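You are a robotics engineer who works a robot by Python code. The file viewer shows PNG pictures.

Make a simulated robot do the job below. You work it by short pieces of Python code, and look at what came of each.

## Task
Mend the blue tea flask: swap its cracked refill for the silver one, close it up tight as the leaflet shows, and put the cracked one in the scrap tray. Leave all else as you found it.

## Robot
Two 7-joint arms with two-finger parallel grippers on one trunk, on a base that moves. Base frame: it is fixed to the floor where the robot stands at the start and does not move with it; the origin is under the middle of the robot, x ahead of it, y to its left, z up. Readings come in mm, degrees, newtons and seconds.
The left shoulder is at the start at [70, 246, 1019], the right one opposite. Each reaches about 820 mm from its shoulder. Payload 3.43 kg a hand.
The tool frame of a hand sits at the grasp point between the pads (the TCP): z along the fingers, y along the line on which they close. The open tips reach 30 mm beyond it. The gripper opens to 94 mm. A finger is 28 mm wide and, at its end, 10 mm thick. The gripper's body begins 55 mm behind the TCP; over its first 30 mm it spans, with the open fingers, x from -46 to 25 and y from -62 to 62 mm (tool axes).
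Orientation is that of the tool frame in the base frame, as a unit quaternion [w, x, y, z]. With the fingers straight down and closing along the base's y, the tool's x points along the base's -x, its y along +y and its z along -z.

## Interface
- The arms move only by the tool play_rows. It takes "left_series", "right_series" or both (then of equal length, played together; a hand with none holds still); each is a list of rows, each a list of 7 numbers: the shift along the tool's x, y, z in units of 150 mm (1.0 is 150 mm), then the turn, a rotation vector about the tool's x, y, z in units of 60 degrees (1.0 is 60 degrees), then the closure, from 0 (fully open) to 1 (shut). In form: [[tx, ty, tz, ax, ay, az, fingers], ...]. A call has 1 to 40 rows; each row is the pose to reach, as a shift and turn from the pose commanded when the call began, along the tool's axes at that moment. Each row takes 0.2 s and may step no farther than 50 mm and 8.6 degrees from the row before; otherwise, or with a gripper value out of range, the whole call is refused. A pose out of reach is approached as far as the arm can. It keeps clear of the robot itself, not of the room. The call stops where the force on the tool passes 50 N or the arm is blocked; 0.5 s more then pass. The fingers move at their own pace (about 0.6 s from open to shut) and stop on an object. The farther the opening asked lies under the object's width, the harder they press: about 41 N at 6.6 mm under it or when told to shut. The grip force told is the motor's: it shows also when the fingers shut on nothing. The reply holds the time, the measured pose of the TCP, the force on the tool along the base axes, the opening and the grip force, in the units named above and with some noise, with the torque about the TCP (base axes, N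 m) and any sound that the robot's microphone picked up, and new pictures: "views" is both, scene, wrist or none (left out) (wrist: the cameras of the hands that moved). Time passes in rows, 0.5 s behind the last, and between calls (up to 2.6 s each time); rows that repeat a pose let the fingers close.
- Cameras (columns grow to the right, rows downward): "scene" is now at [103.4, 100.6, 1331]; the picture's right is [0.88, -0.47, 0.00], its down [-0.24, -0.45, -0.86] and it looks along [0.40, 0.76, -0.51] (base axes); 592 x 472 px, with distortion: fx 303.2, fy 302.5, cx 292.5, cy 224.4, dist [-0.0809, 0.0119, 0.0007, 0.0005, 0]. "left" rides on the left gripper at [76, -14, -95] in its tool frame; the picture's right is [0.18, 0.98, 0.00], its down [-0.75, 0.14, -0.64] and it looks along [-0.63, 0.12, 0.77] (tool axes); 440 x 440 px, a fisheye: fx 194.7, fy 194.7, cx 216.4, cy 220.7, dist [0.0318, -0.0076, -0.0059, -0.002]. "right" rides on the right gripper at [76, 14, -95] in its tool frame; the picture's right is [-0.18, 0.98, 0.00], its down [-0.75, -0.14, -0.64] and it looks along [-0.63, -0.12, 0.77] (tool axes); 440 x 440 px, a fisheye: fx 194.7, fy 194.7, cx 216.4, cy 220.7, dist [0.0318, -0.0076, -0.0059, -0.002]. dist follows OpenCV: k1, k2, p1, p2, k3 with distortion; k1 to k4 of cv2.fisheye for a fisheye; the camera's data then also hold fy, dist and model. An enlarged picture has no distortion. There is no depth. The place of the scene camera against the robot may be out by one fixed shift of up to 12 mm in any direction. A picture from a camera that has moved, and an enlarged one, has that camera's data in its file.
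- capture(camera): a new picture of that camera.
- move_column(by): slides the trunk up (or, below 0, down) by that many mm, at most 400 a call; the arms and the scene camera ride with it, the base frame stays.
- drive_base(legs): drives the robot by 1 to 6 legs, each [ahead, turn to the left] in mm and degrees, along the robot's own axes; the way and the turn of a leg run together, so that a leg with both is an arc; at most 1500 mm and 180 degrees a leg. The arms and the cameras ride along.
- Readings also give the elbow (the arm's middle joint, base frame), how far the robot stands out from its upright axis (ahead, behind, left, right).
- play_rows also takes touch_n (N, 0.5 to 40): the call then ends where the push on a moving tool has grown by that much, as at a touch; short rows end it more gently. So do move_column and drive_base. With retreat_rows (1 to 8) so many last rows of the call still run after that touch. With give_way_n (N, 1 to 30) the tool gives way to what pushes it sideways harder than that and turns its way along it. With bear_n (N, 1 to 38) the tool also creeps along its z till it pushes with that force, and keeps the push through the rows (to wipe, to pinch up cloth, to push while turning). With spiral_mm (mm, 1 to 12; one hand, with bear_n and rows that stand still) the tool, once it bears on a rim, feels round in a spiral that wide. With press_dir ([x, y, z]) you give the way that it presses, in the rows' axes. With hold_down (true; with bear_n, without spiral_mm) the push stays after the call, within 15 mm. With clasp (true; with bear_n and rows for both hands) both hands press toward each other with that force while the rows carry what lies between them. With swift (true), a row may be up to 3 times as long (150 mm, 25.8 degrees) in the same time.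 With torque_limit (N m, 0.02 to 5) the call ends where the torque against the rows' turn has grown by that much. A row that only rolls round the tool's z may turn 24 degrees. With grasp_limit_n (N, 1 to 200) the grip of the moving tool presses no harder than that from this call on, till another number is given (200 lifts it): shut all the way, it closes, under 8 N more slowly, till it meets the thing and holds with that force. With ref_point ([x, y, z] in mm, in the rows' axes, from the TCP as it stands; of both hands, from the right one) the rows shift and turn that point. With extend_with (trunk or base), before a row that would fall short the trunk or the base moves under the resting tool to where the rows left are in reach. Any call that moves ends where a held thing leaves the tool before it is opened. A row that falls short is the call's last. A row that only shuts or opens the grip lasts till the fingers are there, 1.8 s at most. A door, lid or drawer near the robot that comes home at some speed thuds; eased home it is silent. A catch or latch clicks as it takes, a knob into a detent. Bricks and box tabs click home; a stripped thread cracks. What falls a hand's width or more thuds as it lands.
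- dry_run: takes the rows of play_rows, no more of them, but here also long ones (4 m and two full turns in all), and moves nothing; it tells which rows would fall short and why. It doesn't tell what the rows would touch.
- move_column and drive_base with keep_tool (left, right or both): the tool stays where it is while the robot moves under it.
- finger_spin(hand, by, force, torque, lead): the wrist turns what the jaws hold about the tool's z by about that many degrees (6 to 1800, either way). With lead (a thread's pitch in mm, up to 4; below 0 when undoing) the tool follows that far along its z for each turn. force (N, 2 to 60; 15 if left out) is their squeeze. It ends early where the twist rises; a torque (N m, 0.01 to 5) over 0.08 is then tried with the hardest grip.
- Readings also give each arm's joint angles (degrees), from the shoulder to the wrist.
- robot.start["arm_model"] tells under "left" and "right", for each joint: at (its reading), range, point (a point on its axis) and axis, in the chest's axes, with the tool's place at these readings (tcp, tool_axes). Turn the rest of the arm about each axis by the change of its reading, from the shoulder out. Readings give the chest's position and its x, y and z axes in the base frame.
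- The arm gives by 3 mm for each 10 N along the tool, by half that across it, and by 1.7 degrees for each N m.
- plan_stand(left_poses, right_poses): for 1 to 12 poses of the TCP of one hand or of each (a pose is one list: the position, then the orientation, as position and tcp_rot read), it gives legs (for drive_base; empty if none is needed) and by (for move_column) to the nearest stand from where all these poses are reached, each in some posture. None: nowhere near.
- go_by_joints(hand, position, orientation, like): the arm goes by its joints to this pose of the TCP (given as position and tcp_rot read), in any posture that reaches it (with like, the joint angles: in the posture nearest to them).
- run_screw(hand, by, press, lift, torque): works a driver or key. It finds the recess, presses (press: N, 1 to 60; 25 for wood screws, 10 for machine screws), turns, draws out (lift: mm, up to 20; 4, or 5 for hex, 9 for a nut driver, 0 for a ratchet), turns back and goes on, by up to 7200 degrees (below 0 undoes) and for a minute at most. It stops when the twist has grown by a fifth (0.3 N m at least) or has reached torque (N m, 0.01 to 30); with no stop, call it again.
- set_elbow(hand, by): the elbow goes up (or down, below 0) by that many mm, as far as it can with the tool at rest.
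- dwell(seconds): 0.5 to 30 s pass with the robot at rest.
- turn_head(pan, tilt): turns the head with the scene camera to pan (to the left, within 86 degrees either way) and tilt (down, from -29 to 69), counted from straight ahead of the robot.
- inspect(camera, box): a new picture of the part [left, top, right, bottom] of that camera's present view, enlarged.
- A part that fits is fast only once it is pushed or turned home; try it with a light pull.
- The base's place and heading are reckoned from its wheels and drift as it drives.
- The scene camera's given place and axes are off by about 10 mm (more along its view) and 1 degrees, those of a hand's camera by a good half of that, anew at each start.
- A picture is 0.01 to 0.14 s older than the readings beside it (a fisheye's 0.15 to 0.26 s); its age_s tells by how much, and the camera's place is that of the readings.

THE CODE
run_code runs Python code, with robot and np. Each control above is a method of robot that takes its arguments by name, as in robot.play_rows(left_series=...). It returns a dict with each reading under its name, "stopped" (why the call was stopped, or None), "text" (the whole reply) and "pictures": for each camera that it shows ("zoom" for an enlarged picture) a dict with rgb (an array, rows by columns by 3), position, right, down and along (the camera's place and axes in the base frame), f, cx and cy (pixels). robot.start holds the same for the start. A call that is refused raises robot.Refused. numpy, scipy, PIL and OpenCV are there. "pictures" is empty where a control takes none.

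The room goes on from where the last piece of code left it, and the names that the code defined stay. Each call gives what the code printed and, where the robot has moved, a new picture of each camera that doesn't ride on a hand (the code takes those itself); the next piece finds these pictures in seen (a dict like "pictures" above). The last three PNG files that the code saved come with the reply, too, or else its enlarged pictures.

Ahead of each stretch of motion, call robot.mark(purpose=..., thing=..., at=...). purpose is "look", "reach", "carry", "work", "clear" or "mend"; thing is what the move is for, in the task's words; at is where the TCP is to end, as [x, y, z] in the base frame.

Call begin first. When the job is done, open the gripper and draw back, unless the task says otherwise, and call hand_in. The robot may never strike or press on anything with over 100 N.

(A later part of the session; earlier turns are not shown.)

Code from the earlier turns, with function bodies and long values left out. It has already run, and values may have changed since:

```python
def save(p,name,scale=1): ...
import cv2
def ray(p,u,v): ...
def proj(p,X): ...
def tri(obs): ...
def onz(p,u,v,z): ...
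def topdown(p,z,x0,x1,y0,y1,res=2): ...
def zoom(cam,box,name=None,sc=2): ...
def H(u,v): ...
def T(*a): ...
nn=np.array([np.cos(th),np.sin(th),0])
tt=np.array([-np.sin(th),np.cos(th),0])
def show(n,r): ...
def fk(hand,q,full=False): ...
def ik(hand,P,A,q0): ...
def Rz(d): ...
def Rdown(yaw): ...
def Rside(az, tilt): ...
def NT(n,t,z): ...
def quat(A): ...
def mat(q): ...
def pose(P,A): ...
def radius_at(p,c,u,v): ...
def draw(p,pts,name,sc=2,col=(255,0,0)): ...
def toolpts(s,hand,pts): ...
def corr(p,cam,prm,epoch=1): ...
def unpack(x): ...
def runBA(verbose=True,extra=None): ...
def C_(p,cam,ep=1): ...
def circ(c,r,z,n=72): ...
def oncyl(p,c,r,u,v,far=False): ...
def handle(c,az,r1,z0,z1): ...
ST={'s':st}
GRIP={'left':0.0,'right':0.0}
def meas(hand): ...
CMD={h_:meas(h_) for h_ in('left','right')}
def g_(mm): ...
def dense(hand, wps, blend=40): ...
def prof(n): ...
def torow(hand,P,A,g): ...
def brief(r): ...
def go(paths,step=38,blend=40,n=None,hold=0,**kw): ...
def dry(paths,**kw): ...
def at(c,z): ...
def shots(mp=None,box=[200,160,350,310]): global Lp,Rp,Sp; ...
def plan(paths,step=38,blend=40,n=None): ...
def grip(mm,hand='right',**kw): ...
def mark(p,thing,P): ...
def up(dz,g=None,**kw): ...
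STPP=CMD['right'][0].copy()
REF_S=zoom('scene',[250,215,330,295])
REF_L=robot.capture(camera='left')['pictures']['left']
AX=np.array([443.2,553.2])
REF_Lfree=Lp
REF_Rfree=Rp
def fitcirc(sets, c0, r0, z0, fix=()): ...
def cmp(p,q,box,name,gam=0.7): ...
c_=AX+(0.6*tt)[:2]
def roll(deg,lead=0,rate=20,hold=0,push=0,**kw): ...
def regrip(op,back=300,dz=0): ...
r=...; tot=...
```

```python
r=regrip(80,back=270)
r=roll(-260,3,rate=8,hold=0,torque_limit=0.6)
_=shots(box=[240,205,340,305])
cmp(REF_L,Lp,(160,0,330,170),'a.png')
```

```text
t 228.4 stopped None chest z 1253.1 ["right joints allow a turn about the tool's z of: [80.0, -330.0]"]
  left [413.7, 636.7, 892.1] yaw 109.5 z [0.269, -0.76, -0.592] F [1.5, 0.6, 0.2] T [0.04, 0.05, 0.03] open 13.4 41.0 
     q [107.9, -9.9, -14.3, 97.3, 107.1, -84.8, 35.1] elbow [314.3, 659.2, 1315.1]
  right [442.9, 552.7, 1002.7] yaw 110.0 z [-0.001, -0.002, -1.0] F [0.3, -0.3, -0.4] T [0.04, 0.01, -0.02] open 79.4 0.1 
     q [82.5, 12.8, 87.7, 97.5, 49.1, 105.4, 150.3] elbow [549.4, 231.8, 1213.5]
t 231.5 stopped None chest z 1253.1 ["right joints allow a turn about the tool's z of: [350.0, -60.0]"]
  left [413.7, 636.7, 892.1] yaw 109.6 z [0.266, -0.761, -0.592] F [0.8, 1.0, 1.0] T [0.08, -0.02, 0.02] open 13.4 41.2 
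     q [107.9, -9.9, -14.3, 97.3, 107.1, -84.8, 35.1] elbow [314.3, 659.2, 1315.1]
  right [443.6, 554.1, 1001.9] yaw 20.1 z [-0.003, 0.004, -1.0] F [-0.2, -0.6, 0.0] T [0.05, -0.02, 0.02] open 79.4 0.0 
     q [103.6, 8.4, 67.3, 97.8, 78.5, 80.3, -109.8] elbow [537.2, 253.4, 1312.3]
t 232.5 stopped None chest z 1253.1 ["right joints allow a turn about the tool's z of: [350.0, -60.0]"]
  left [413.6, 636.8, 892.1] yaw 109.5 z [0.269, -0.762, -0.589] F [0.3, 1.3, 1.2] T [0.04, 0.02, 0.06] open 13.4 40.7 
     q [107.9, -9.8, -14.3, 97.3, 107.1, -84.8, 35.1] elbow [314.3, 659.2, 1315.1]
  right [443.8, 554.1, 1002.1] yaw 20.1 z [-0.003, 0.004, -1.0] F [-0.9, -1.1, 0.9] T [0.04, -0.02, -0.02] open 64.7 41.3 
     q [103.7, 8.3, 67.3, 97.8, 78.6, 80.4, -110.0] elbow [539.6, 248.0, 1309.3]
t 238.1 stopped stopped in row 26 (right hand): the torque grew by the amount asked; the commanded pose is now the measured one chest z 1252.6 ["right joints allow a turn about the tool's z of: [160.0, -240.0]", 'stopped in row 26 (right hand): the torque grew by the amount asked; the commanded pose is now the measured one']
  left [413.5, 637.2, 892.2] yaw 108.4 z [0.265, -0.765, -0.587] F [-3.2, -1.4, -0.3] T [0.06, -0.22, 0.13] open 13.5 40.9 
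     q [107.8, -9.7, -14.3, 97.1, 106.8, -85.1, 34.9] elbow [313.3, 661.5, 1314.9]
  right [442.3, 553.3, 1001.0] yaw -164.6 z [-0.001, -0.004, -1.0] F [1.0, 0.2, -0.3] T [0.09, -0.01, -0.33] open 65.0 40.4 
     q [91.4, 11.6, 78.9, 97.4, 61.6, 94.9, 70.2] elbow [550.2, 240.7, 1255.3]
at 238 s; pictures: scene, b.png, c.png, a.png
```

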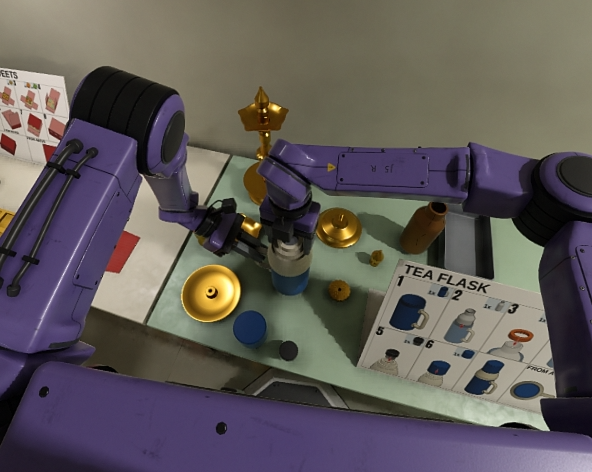

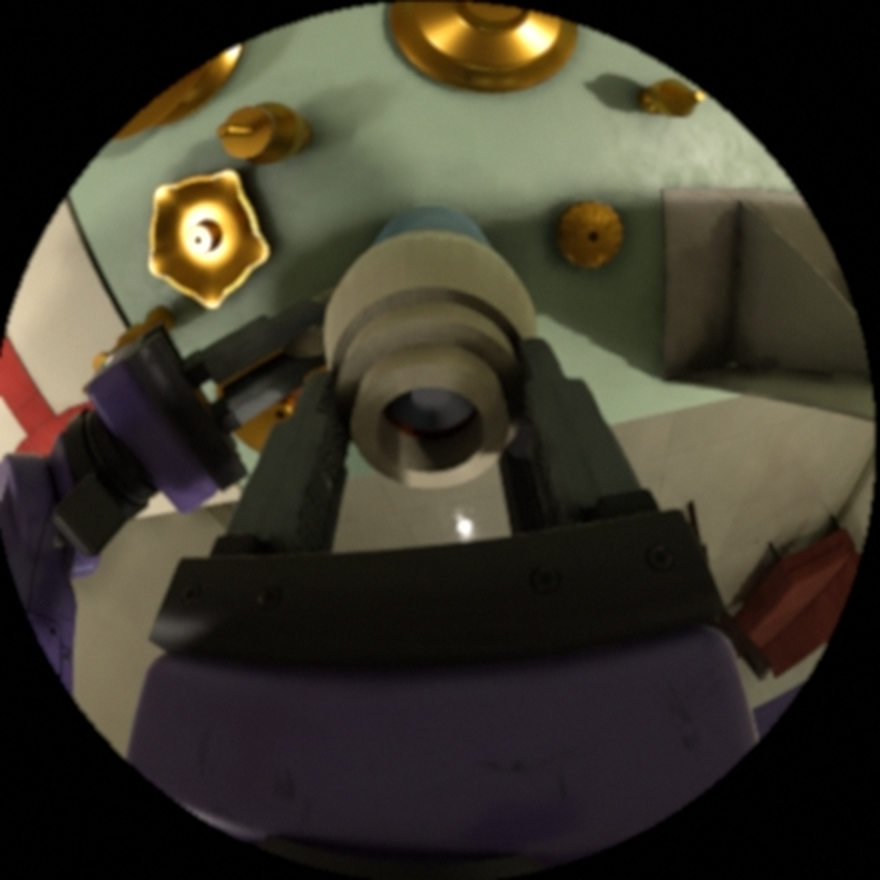

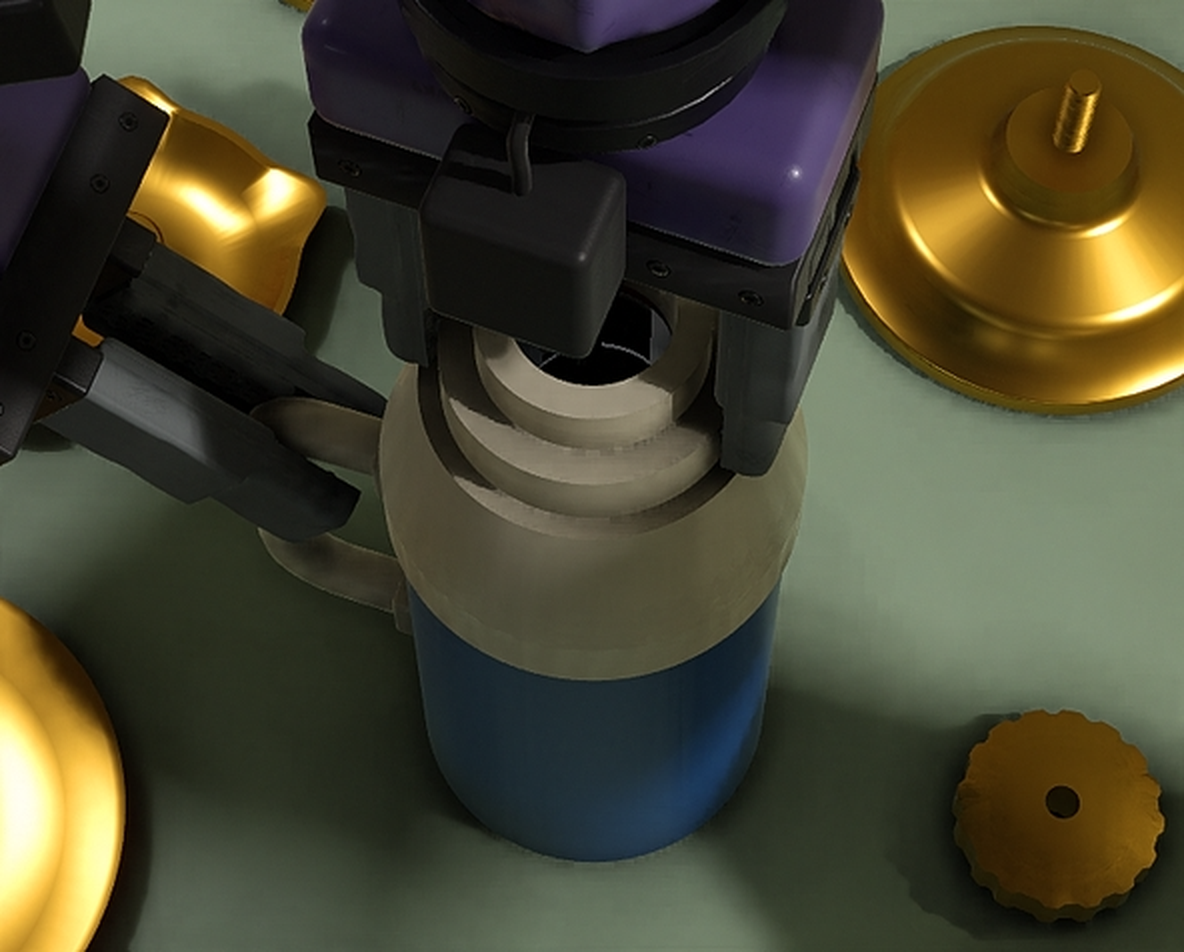

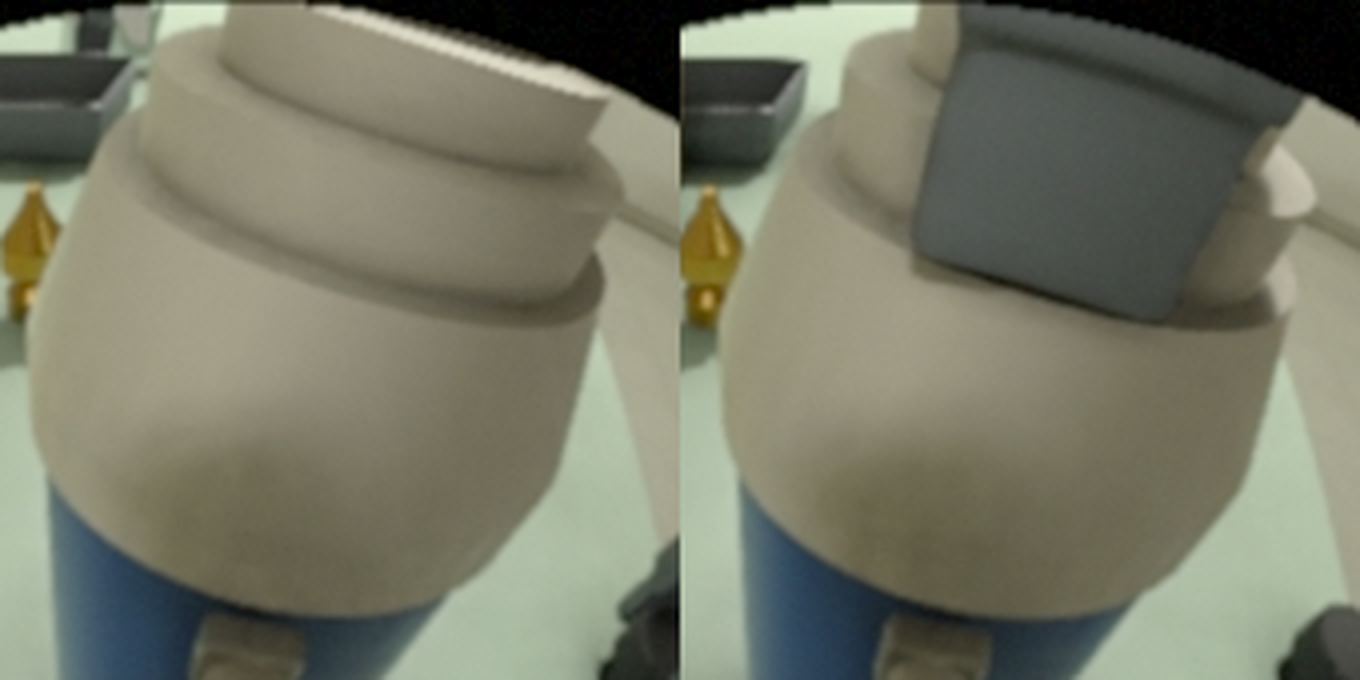

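```python
r=roll(-24,0,rate=1.2,torque_limit=1.1)
_=shots(box=[240,205,340,305])
cmp(REF_L,Lp,(160,0,330,170),'a.png')
```

```text
t 243.5 stopped stopped in row 20 (right hand): the torque grew by the amount asked; the commanded pose is now the measured one chest z 1254.1 ["right joints allow a turn about the tool's z of: [140.0, -260.0]", 'stopped in row 20 (right hand): the torque grew by the amount asked; the commanded pose is now the measured one']
  left [413.4, 638.7, 894.0] yaw 105.9 z [0.244, -0.775, -0.583] F [-0.4, -1.3, 0.9] T [0.03, -0.15, -0.13] open 13.8 40.7 
     q [107.3, -9.5, -14.4, 95.6, 105.6, -86.1, 35.0] elbow [312.6, 661.9, 1310.5]
  right [440.0, 551.1, 1001.5] yaw 177.4 z [-0.002, -0.008, -1.0] F [0.3, 0.3, -0.6] T [-0.09, 0.07, 0.1] open 64.2 38.8 
     q [89.8, 11.9, 80.4, 97.5, 59.6, 96.9, 87.4] elbow [551.4, 242.7, 1247.6]
at 243 s; pictures: scene, b.png, c.png, a.png
```

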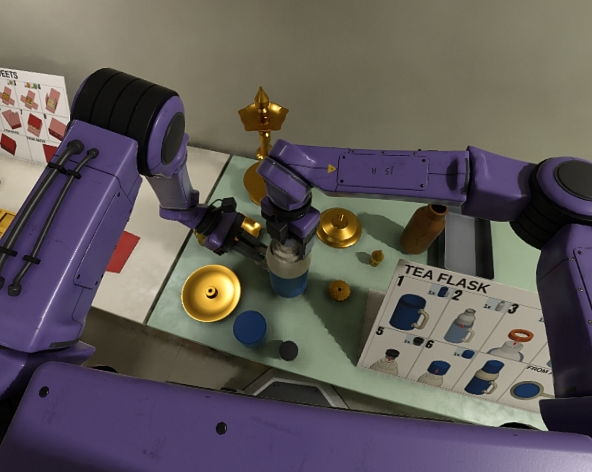

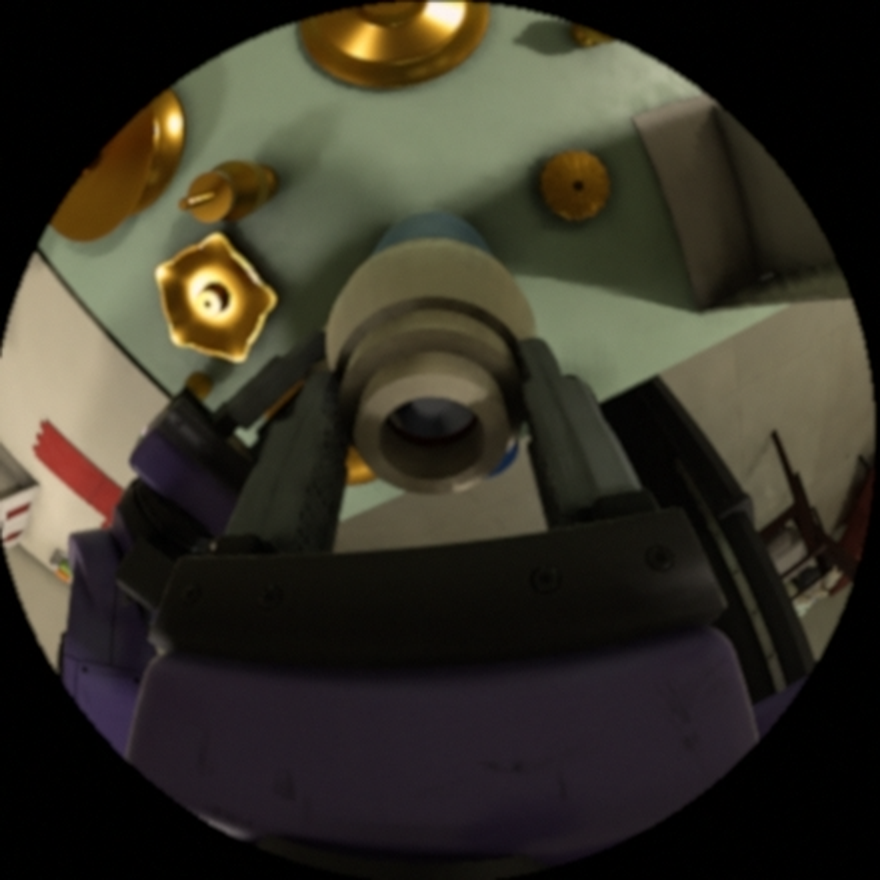

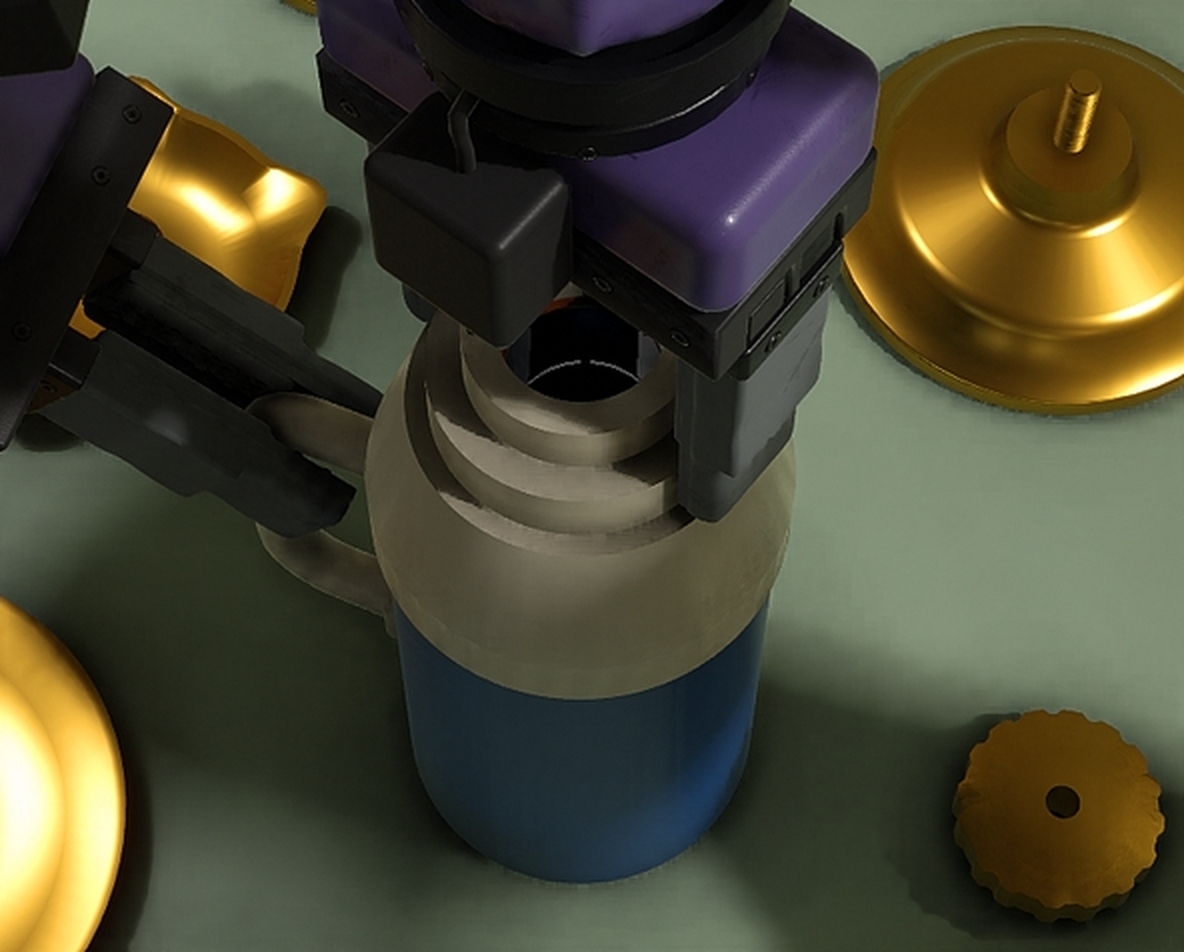

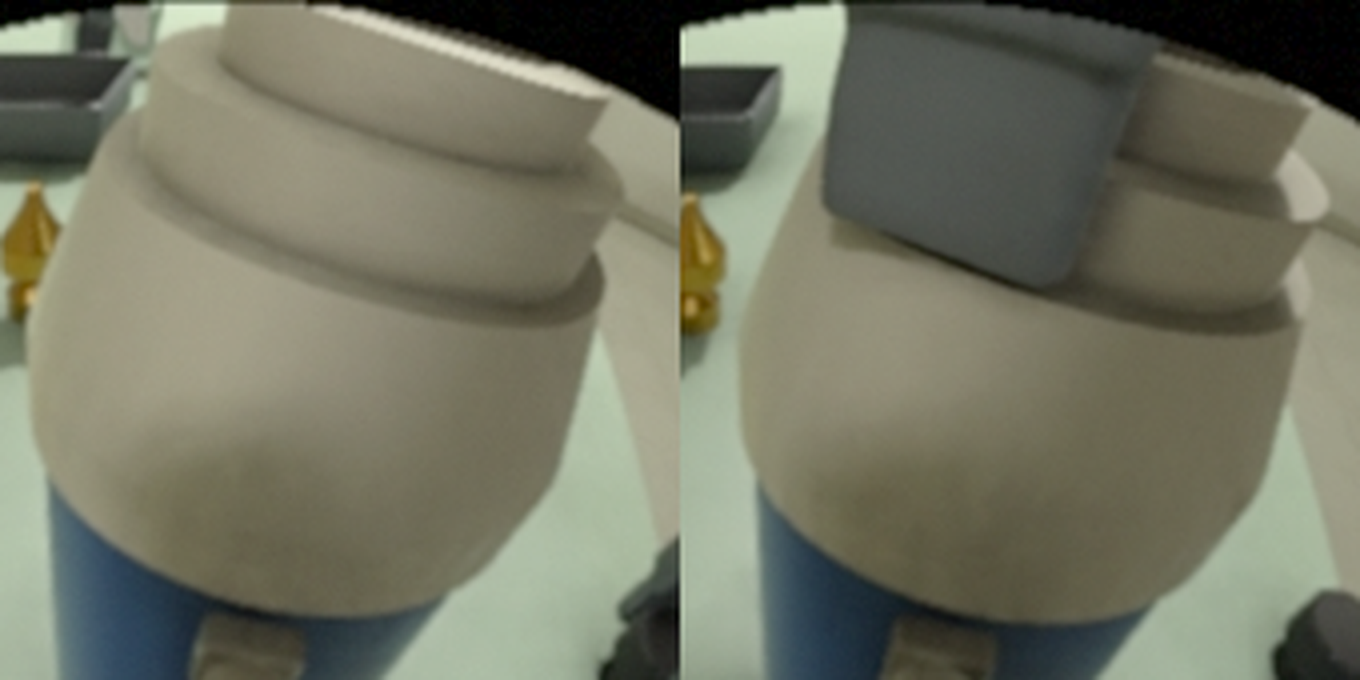

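```python
CMD['left']=meas('left')
mark('clear','flask shoulder',at(AX,1060))
r=grip(82)
Rtight=C_(robot.capture(camera='right')['pictures']['right'],'right')
P=CMD['right'][0]; STP=STPP[:2]
paths={'right':[(at(P,1035),Rdown(-180),g_(82)),(at(P,1068),Rdown(-160),g_(78)),(NT(460,335,1065),Rdown(-62),g_(62)),(at(STP,895),Rdown(20),g_(56)),(at(STP,827.5),Rdown(20),g_(56))]}
d=dry(paths,blend=28,step=42)
if 'every row is in reach' in d['text']:
    mark('reach','stopper',at(STP,827.5))
    r=go(paths,blend=28,step=42)
_=shots(box=[250,215,330,295])
```

```text
t 244.0 stopped None chest z 1254.1 ["right joints allow a turn about the tool's z of: [140.0, -260.0]"]
  left [413.5, 638.8, 894.0] yaw 105.9 z [0.244, -0.776, -0.581] F [-0.6, -0.2, -0.3] T [0.03, -0.06, -0.1] open 13.8 41.0 
     q [107.3, -9.5, -14.5, 95.6, 105.5, -86.2, 35.1] elbow [312.6, 661.9, 1310.5]
  right [440.0, 551.2, 1001.4] yaw 177.4 z [-0.002, -0.01, -1.0] F [0.0, -0.6, -0.8] T [0.0, -0.01, 0.02] open 82.1 0.0 
     q [89.8, 11.8, 80.4, 97.5, 59.6, 96.9, 87.4] elbow [550.0, 241.1, 1248.0]
[29]
every row is in reach
t 250.2 stopped None chest z 1254.5 ["right joints allow a turn about the tool's z of: [340.0, -120.0]"]
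  left [413.6, 638.8, 894.1] yaw 105.9 z [0.244, -0.776, -0.581] F [0.0, -0.9, -0.2] T [0.04, -0.08, -0.14] open 13.7 41.4 
     q [107.3, -9.5, -14.5, 95.5, 105.5, -86.1, 35.0] elbow [312.6, 661.9, 1310.5]
  right [292.1, 448.8, 826.9] yaw 20.3 z [-0.0, 0.002, -1.0] F [0.7, -0.1, 0.5] T [0.0, 0.02, -0.01] open 57.0 0.1 
     q [88.6, -4.3, 48.3, 112.6, 52.9, 61.8, -64.0] elbow [513.0, 305.3, 1225.2]
at 250 s; pictures: scene, a.png, b.png, c.png
```

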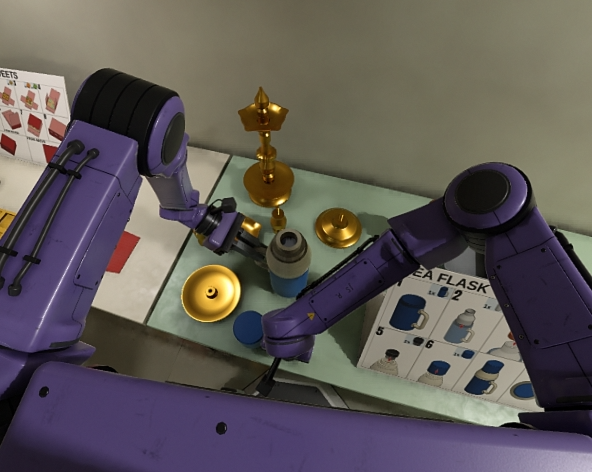

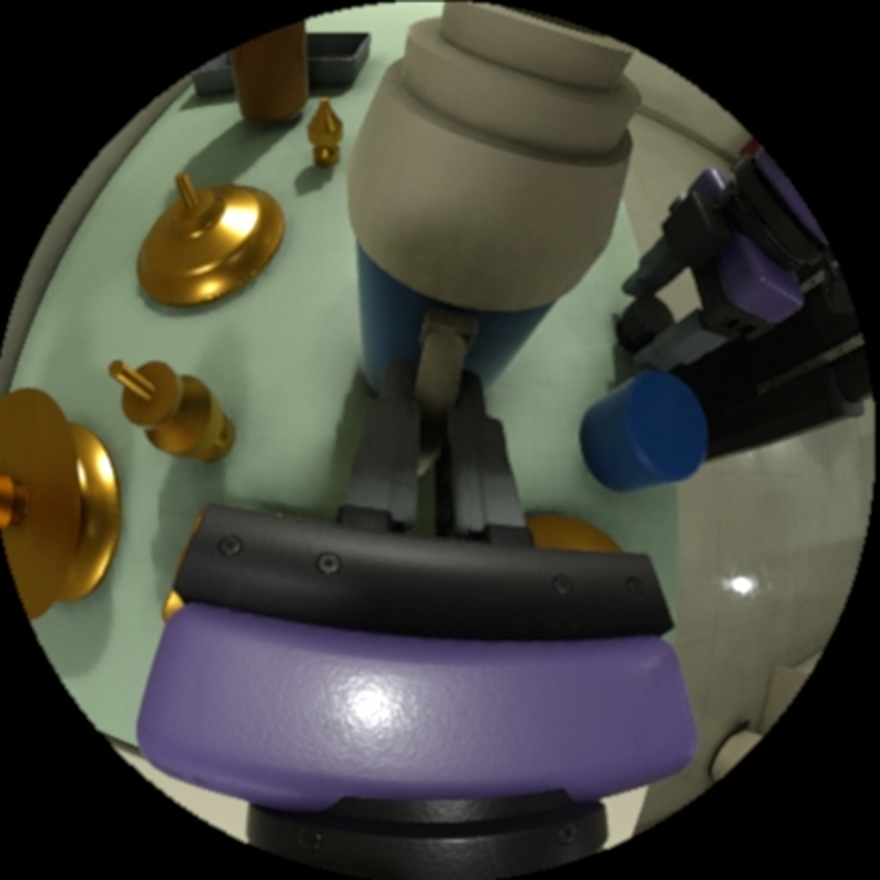

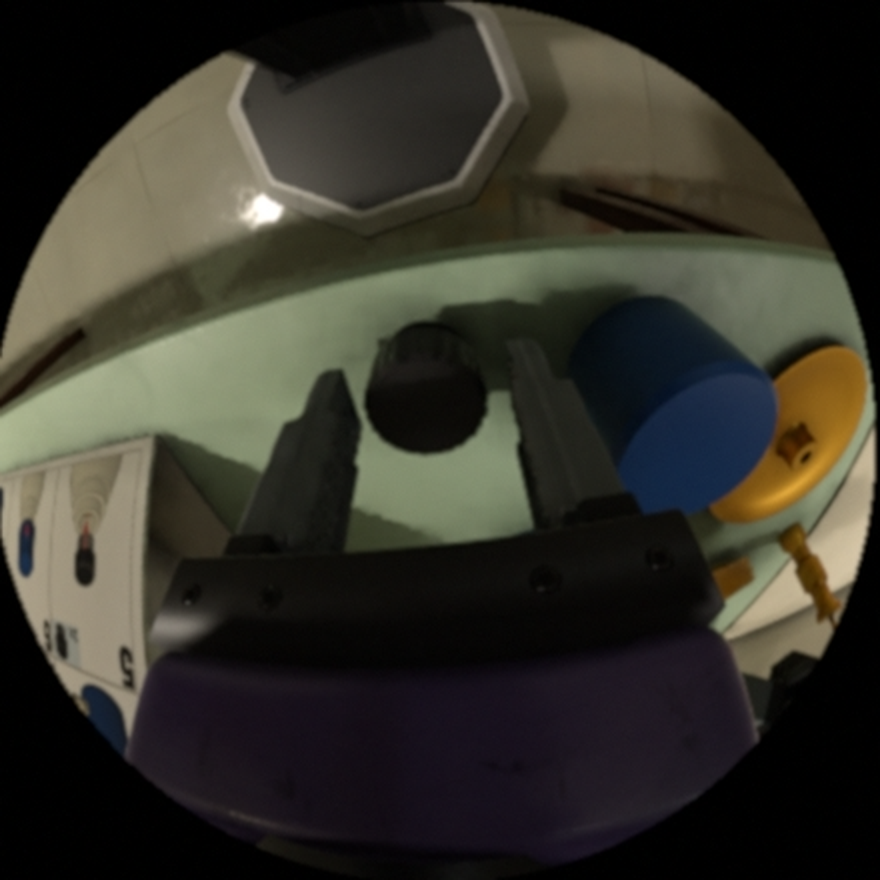

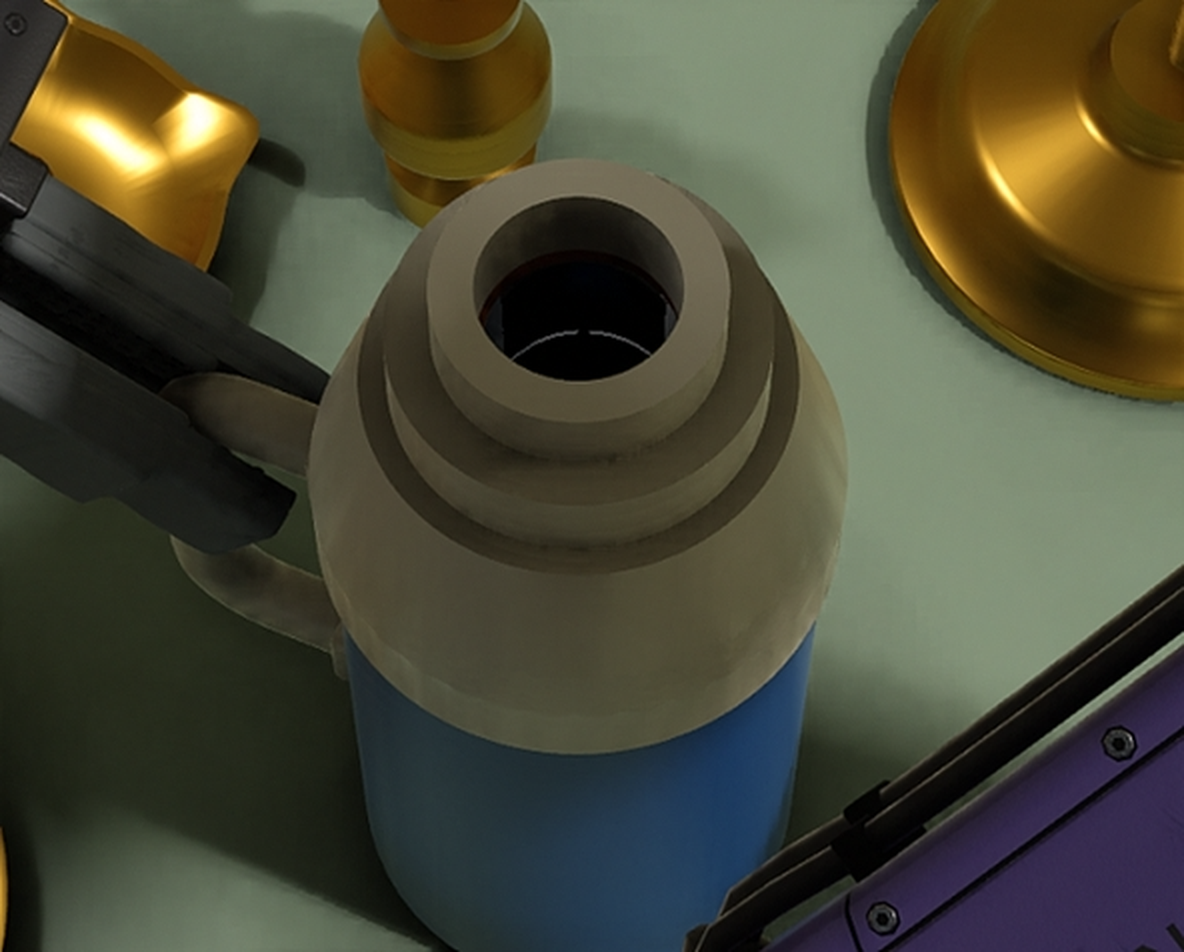

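```python
def warp(p,z,c,half=60,res=0.2):
    a=np.arange(-half,half,res); N,Tt=np.meshgrid(-a,-a,indexing='ij')
    P=at(c,z)+N.ravel()[:,None]*nn+Tt.ravel()[:,None]*tt
    uv=proj(p,P).astype(np.float32)
    return cv2.remap(np.ascontiguousarray(p['rgb']),uv[:,0].reshape(N.shape),uv[:,1].reshape(N.shape),cv2.INTER_CUBIC)
def edgefit(p,c,r,z,angs=np.arange(0,360,4),span=14):
    g=cv2.GaussianBlur(p['rgb'].astype(np.float32),(0,0),0.8); a=np.radians(angs); e=np.stack([np.cos(a),np.sin(a),0*a],1)
    def sc(x):
        v=[]
        for dr in(-0.5,0.5):
            uv=proj(p,np.array([x[0],x[1],z])+e*(x[2]+dr)).astype(np.float32); v.append(cv2.remap(g,uv[:,0][None],uv[:,1][None],cv2.INTER_LINEAR)[0])
        return np.sqrt(np.abs(v[0]-v[1]).sum(1)).mean()
    best=max(((sc((c[0]+i,c[1]+j,r)),c[0]+i,c[1]+j) for i in np.arange(-span,span,.5) for j in np.arange(-span,span,.5)))
    from scipy.optimize import minimize
    s=minimize(lambda x:-sc(x),[best[1],best[2],r],method='Nelder-Mead',options={'initial_simplex':np.array([best[1],best[2],r])+np.vstack([np.zeros(3),np.eye(3)*.4])})
    return s.x
cR=C_(REF_S,'scene')
for r_ in(16.8,24.2): print(r_,edgefit(cR,AX,r_,993),edgefit(Sp,AX,r_,993))
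print('skirt',edgefit(cR,AX,48.2,911,np.arange(150,280,2)),edgefit(Sp,AX,48.2,911,np.arange(150,280,2)))
print('hand',edgefit(Rtight,AX,16.8,993),edgefit(Rtight,AX,24.2,993))
print('stopper',edgefit(Rp,STP,20.3,816,np.arange(-80,120,3),span=6),meas('right')[0])
```

```text
16.8 [443.1 553.7  17.5] [437.5 553.8  17.4]
24.2 [443.1 553.7  25.2] [431.4 549.3  24.5]
skirt [442.7 553.5  48.8] [436.  553.2  48.9]
hand [433.4 551.2  17.8] [456.9 542.1  24.1]
stopper [288.6 447.2  19.3] [292.1 448.8 826.9]
at 250 s; pictures: none, as the robot has not moved
```

```python
AX=np.array([437.0,553.2]); A3=at(AX,0)
STP=STP+(-2.0*nn-1.0*tt)[:2]
r=go({'right':[(at(STP,827.5),Rdown(20),g_(50))]},n=1)
r=grip(0)
paths={'right':[(at(STP,935),Rdown(20),1),(NT(470,335,1078),Rdown(26),1),(at(AX,1088),Rdown(36),1),(at(AX,1052),Rdown(38),1)]}
mark('carry','stopper',at(AX,1036))
r=go(paths,blend=25,step=34)
_=shots(box=[250,195,330,275])
Lz=C_(zoom('left',[205,2,325,70]),'left'); save(Lz,'a.png',2)
```

```text
t 251.0 stopped None chest z 1254.5 ["right joints allow a turn about the tool's z of: [340.0, -120.0]"]
  left [413.6, 638.8, 894.1] yaw 105.8 z [0.245, -0.775, -0.582] F [0.4, 0.1, -0.1] T [0.03, -0.08, -0.09] open 13.7 40.7 
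     q [107.3, -9.5, -14.5, 95.6, 105.6, -86.1, 35.0] elbow [312.6, 661.9, 1310.5]
  right [290.6, 445.5, 827.7] yaw 20.3 z [-0.001, 0.004, -1.0] F [0.7, -0.6, -0.1] T [0.01, 0.02, 0.0] open 50.3 0.0 
     q [88.6, -4.3, 48.2, 113.1, 52.5, 61.8, -63.5] elbow [513.0, 305.3, 1225.2]
t 251.6 stopped None chest z 1254.5 ["right joints allow a turn about the tool's z of: [340.0, -120.0]"]
  left [413.6, 638.8, 894.0] yaw 105.8 z [0.245, -0.775, -0.582] F [-1.5, 0.3, 0.7] T [0.02, -0.07, -0.12] open 13.7 41.2 
     q [107.3, -9.5, -14.5, 95.6, 105.6, -86.1, 35.0] elbow [312.6, 661.9, 1310.5]
  right [290.7, 445.7, 827.6] yaw 20.3 z [-0.0, 0.002, -1.0] F [-0.1, -0.1, 0.1] T [0.02, 0.01, 0.03] open 39.9 40.7 
     q [88.6, -4.3, 48.2, 113.0, 52.5, 61.8, -63.5] elbow [513.0, 305.3, 1225.2]
t 255.2 stopped None chest z 1254.5 ["right joints allow a turn about the tool's z of: [360.0, -40.0]"]
  left [413.7, 638.8, 894.0] yaw 105.7 z [0.241, -0.776, -0.582] F [-1.2, -0.3, -0.4] T [0.02, -0.04, -0.13] open 13.7 40.8 
     q [107.3, -9.5, -14.4, 95.5, 105.5, -86.2, 35.0] elbow [312.6, 661.9, 1310.5]
  right [438.2, 552.3, 1052.0] yaw 38.1 z [-0.001, 0.002, -1.0] F [-0.3, 0.1, 0.4] T [-0.02, 0.0, -0.02] open 39.9 40.8 
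     q [111.1, 8.4, 68.5, 99.1, 85.3, 82.5, -130.0] elbow [530.2, 247.7, 1347.6]
at 255 s; pictures: scene, b.png, c.png, a.png
```

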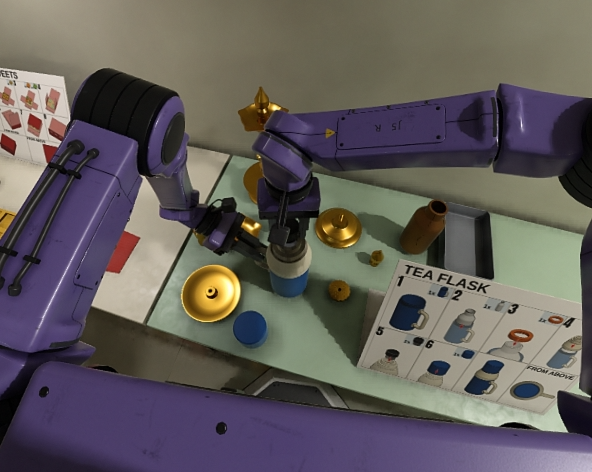

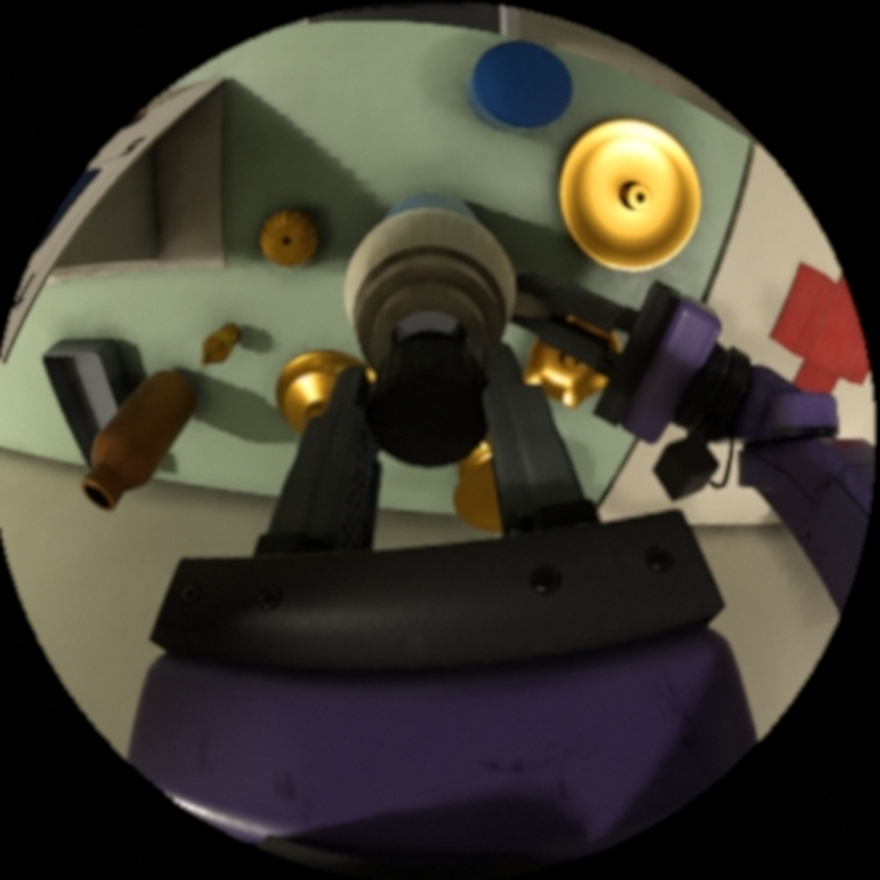

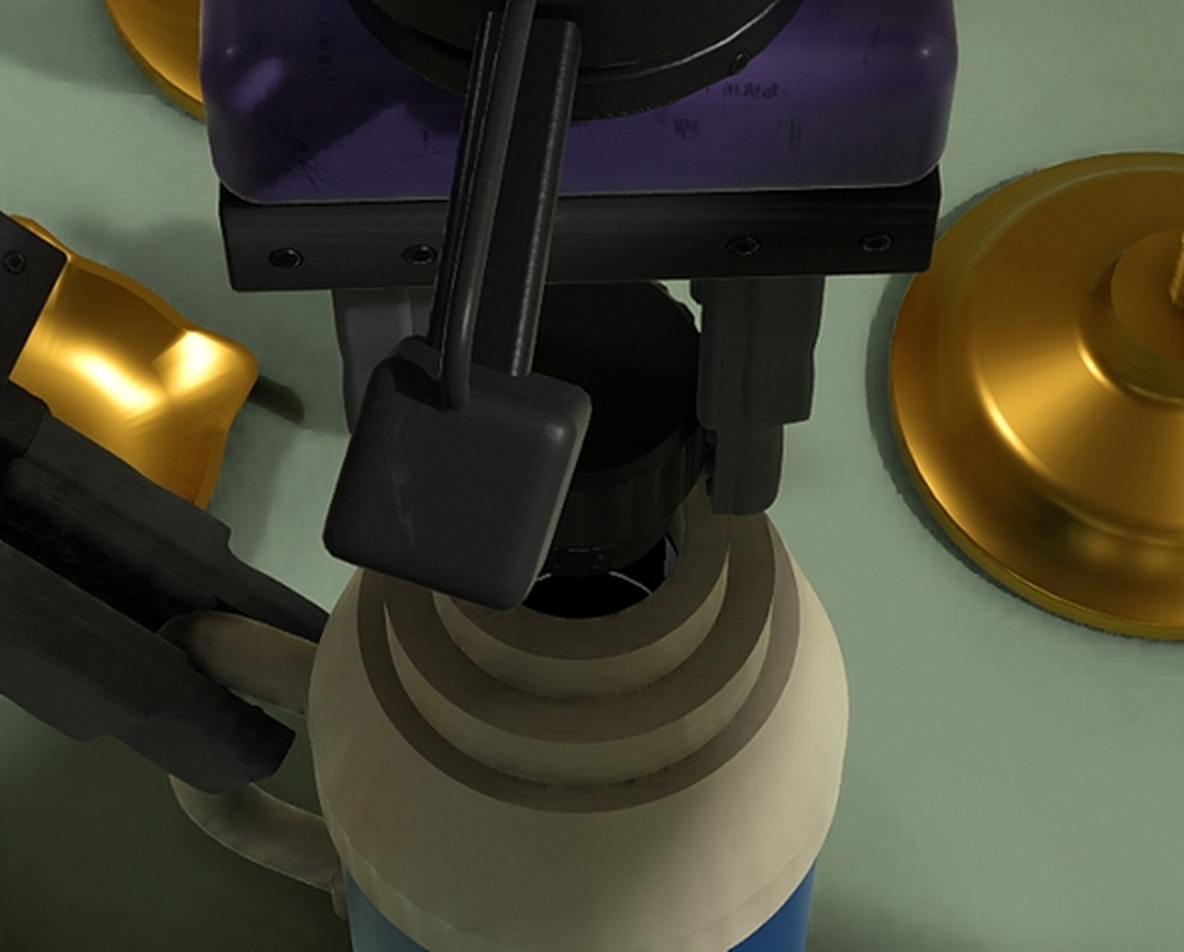

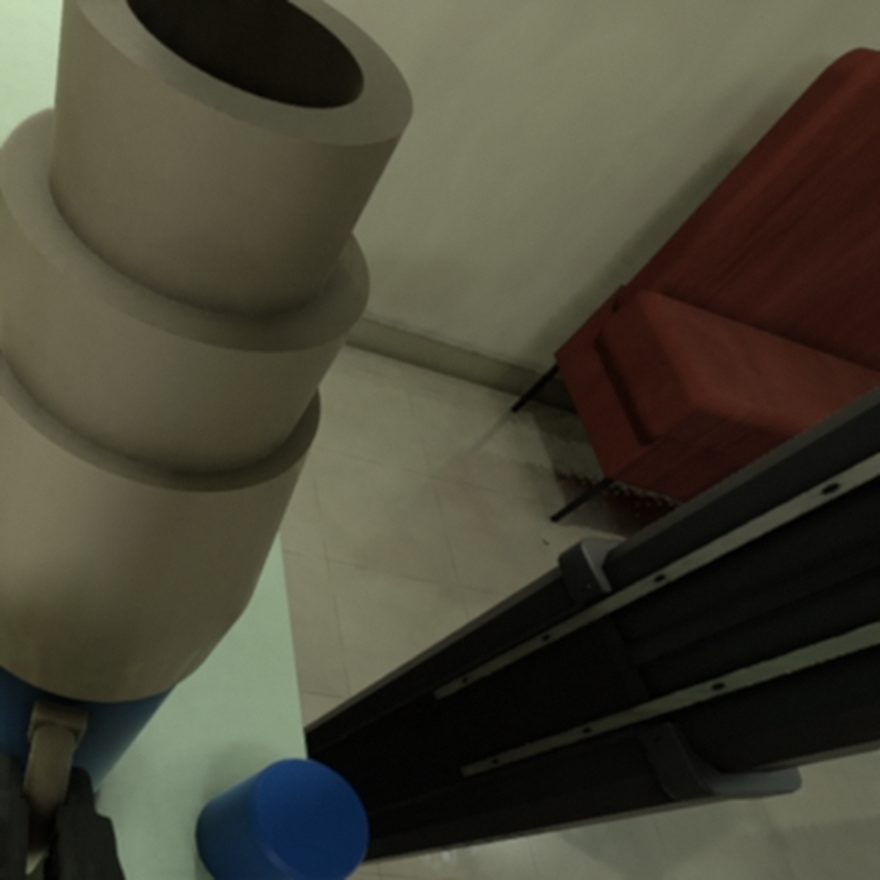

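```python
def gsave(p,name,gam=0.5,pts=None):
    q=dict(p); q['rgb']=(255*(p['rgb']/255.)**gam).astype(np.uint8)
    if pts is None: save(q,name,2)
    else: draw(q,pts,name)
Lz=C_(zoom('left',[180,0,360,70]),'left')
Rz_=C_(zoom('right',[170,120,260,240]),'right')
mp=np.vstack([circ(AX,17.3,993,48),circ(AX,16,1001,48),circ(AX,20.3,1039,48)])
gsave(Lz,'a.png',0.6,mp); gsave(Rz_,'b.png',0.5,mp); gsave(Sp,'c.png',0.5,mp)
```

```text
at 255 s; pictures: a.png, b.png, c.png
```

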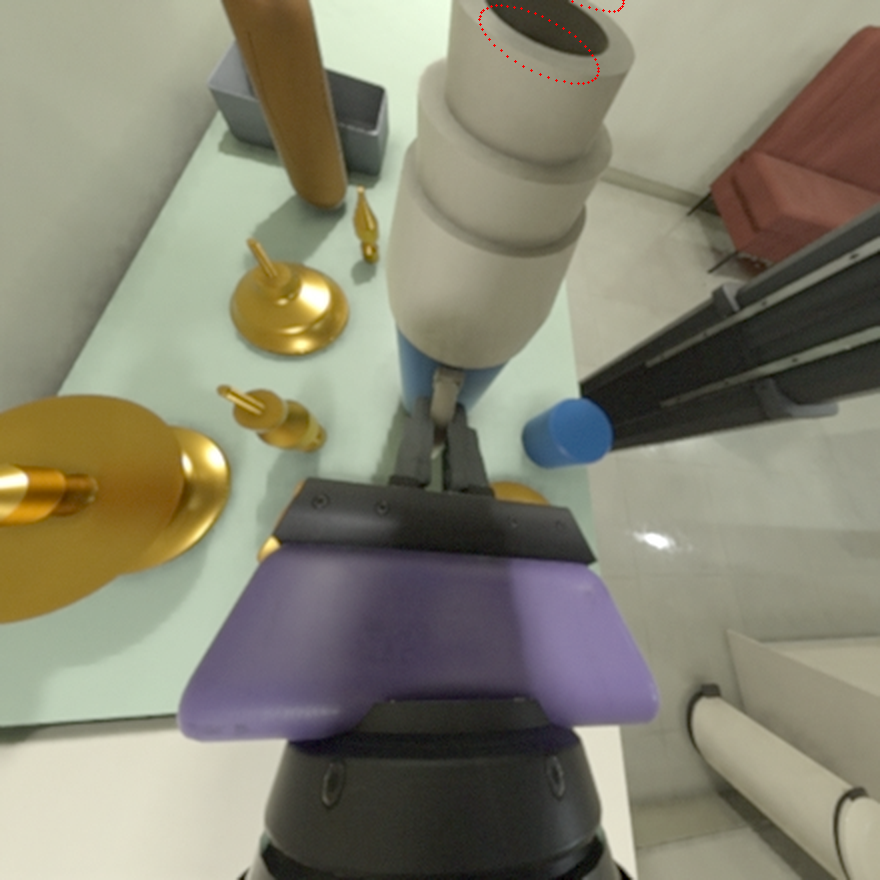

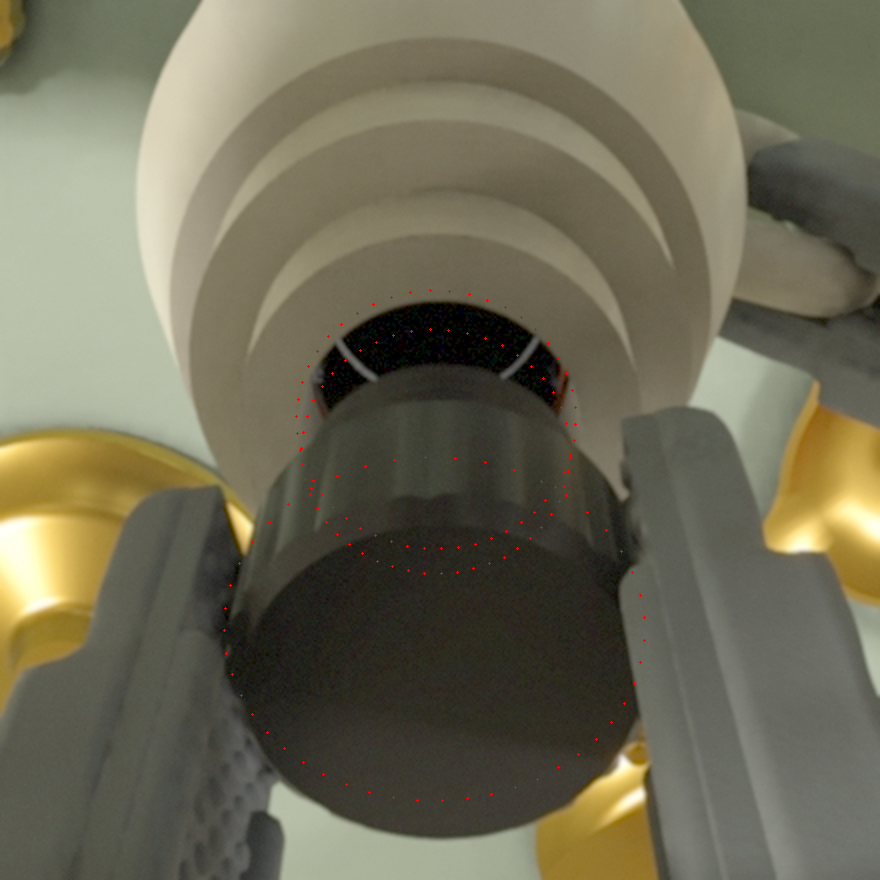

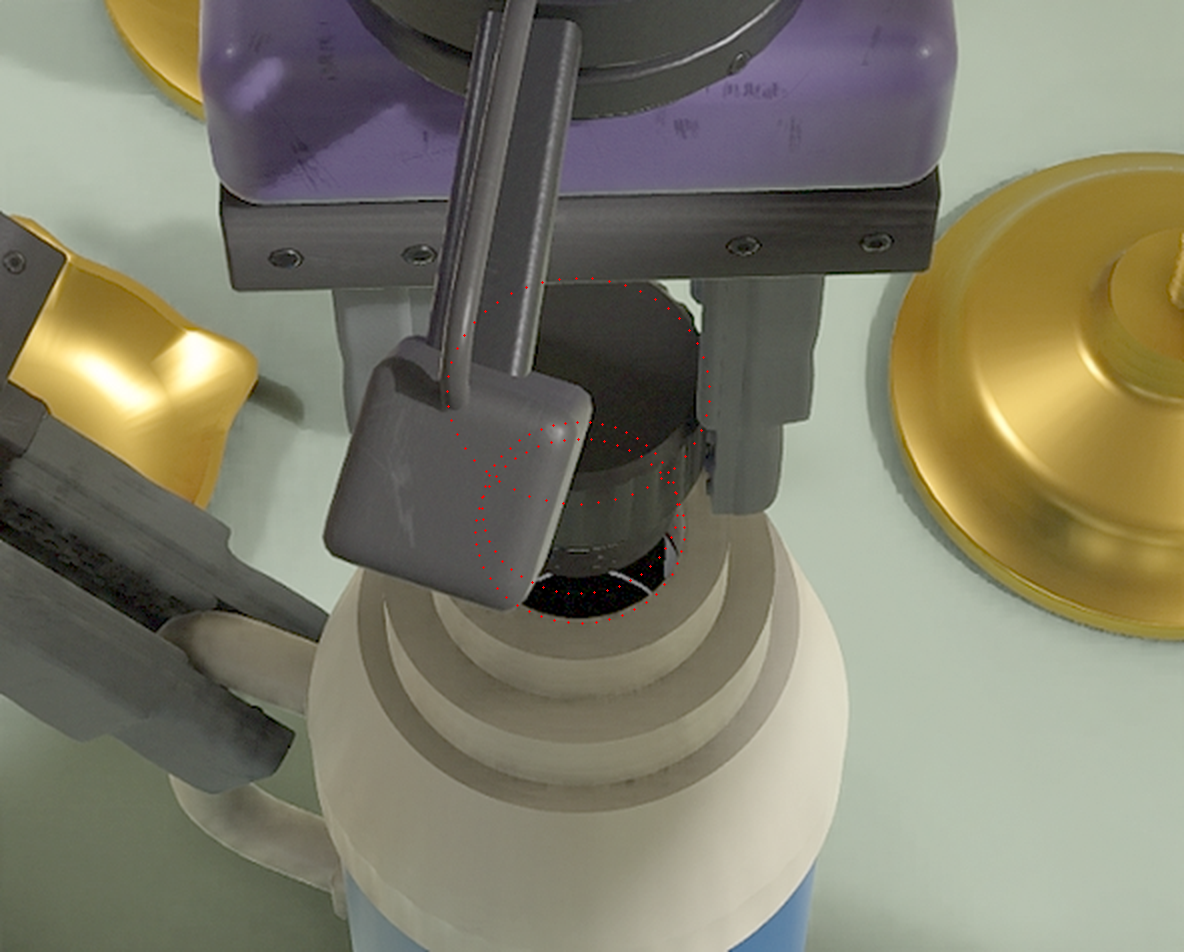

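```python
c_=AX+1.7*Rdown(38)[:2,0]
r=go({'right':[(at(c_,1048),Rdown(38),1),(at(c_,1030),Rdown(38),1)]},step=2.5,blend=2,touch_n=4)
_=shots(box=[250,195,330,275])
Lz=C_(zoom('left',[195,2,325,70]),'left'); Rz_=C_(zoom('right',[170,120,260,240]),'right')
gsave(Lz,'a.png',0.6); gsave(Rz_,'b.png',0.5); gsave(Sp,'c.png',0.5)
```

```text
t 257.8 stopped stopped in row 11 (right hand): the force on the tool changed by as much as was asked; the commanded pose now lies on the row's line, as far along as the tool got chest z 1254.5 ["right joints allow a turn about the tool's z of: [360.0, -40.0]", "stopped in row 11 (right hand): the force on the tool changed by as much as was asked; the commanded pose now lies on the row's line, as far along as the tool got"]
  left [413.8, 639.1, 893.7] yaw 105.4 z [0.243, -0.774, -0.585] F [0.0, -0.4, 0.2] T [0.04, -0.06, -0.02] open 13.7 40.4 
     q [107.3, -9.5, -14.5, 95.6, 105.7, -86.0, 34.7] elbow [312.6, 661.9, 1310.5]
  right [436.1, 552.5, 1034.5] yaw 38.1 z [-0.001, 0.002, -1.0] F [-1.8, 0.4, 0.7] T [-0.02, 0.01, 0.02] open 39.9 41.2 
     q [109.3, 8.0, 67.4, 99.2, 84.1, 80.7, -128.5] elbow [532.0, 253.9, 1339.9]
at 258 s; pictures: scene, a.png, b.png, c.png
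```

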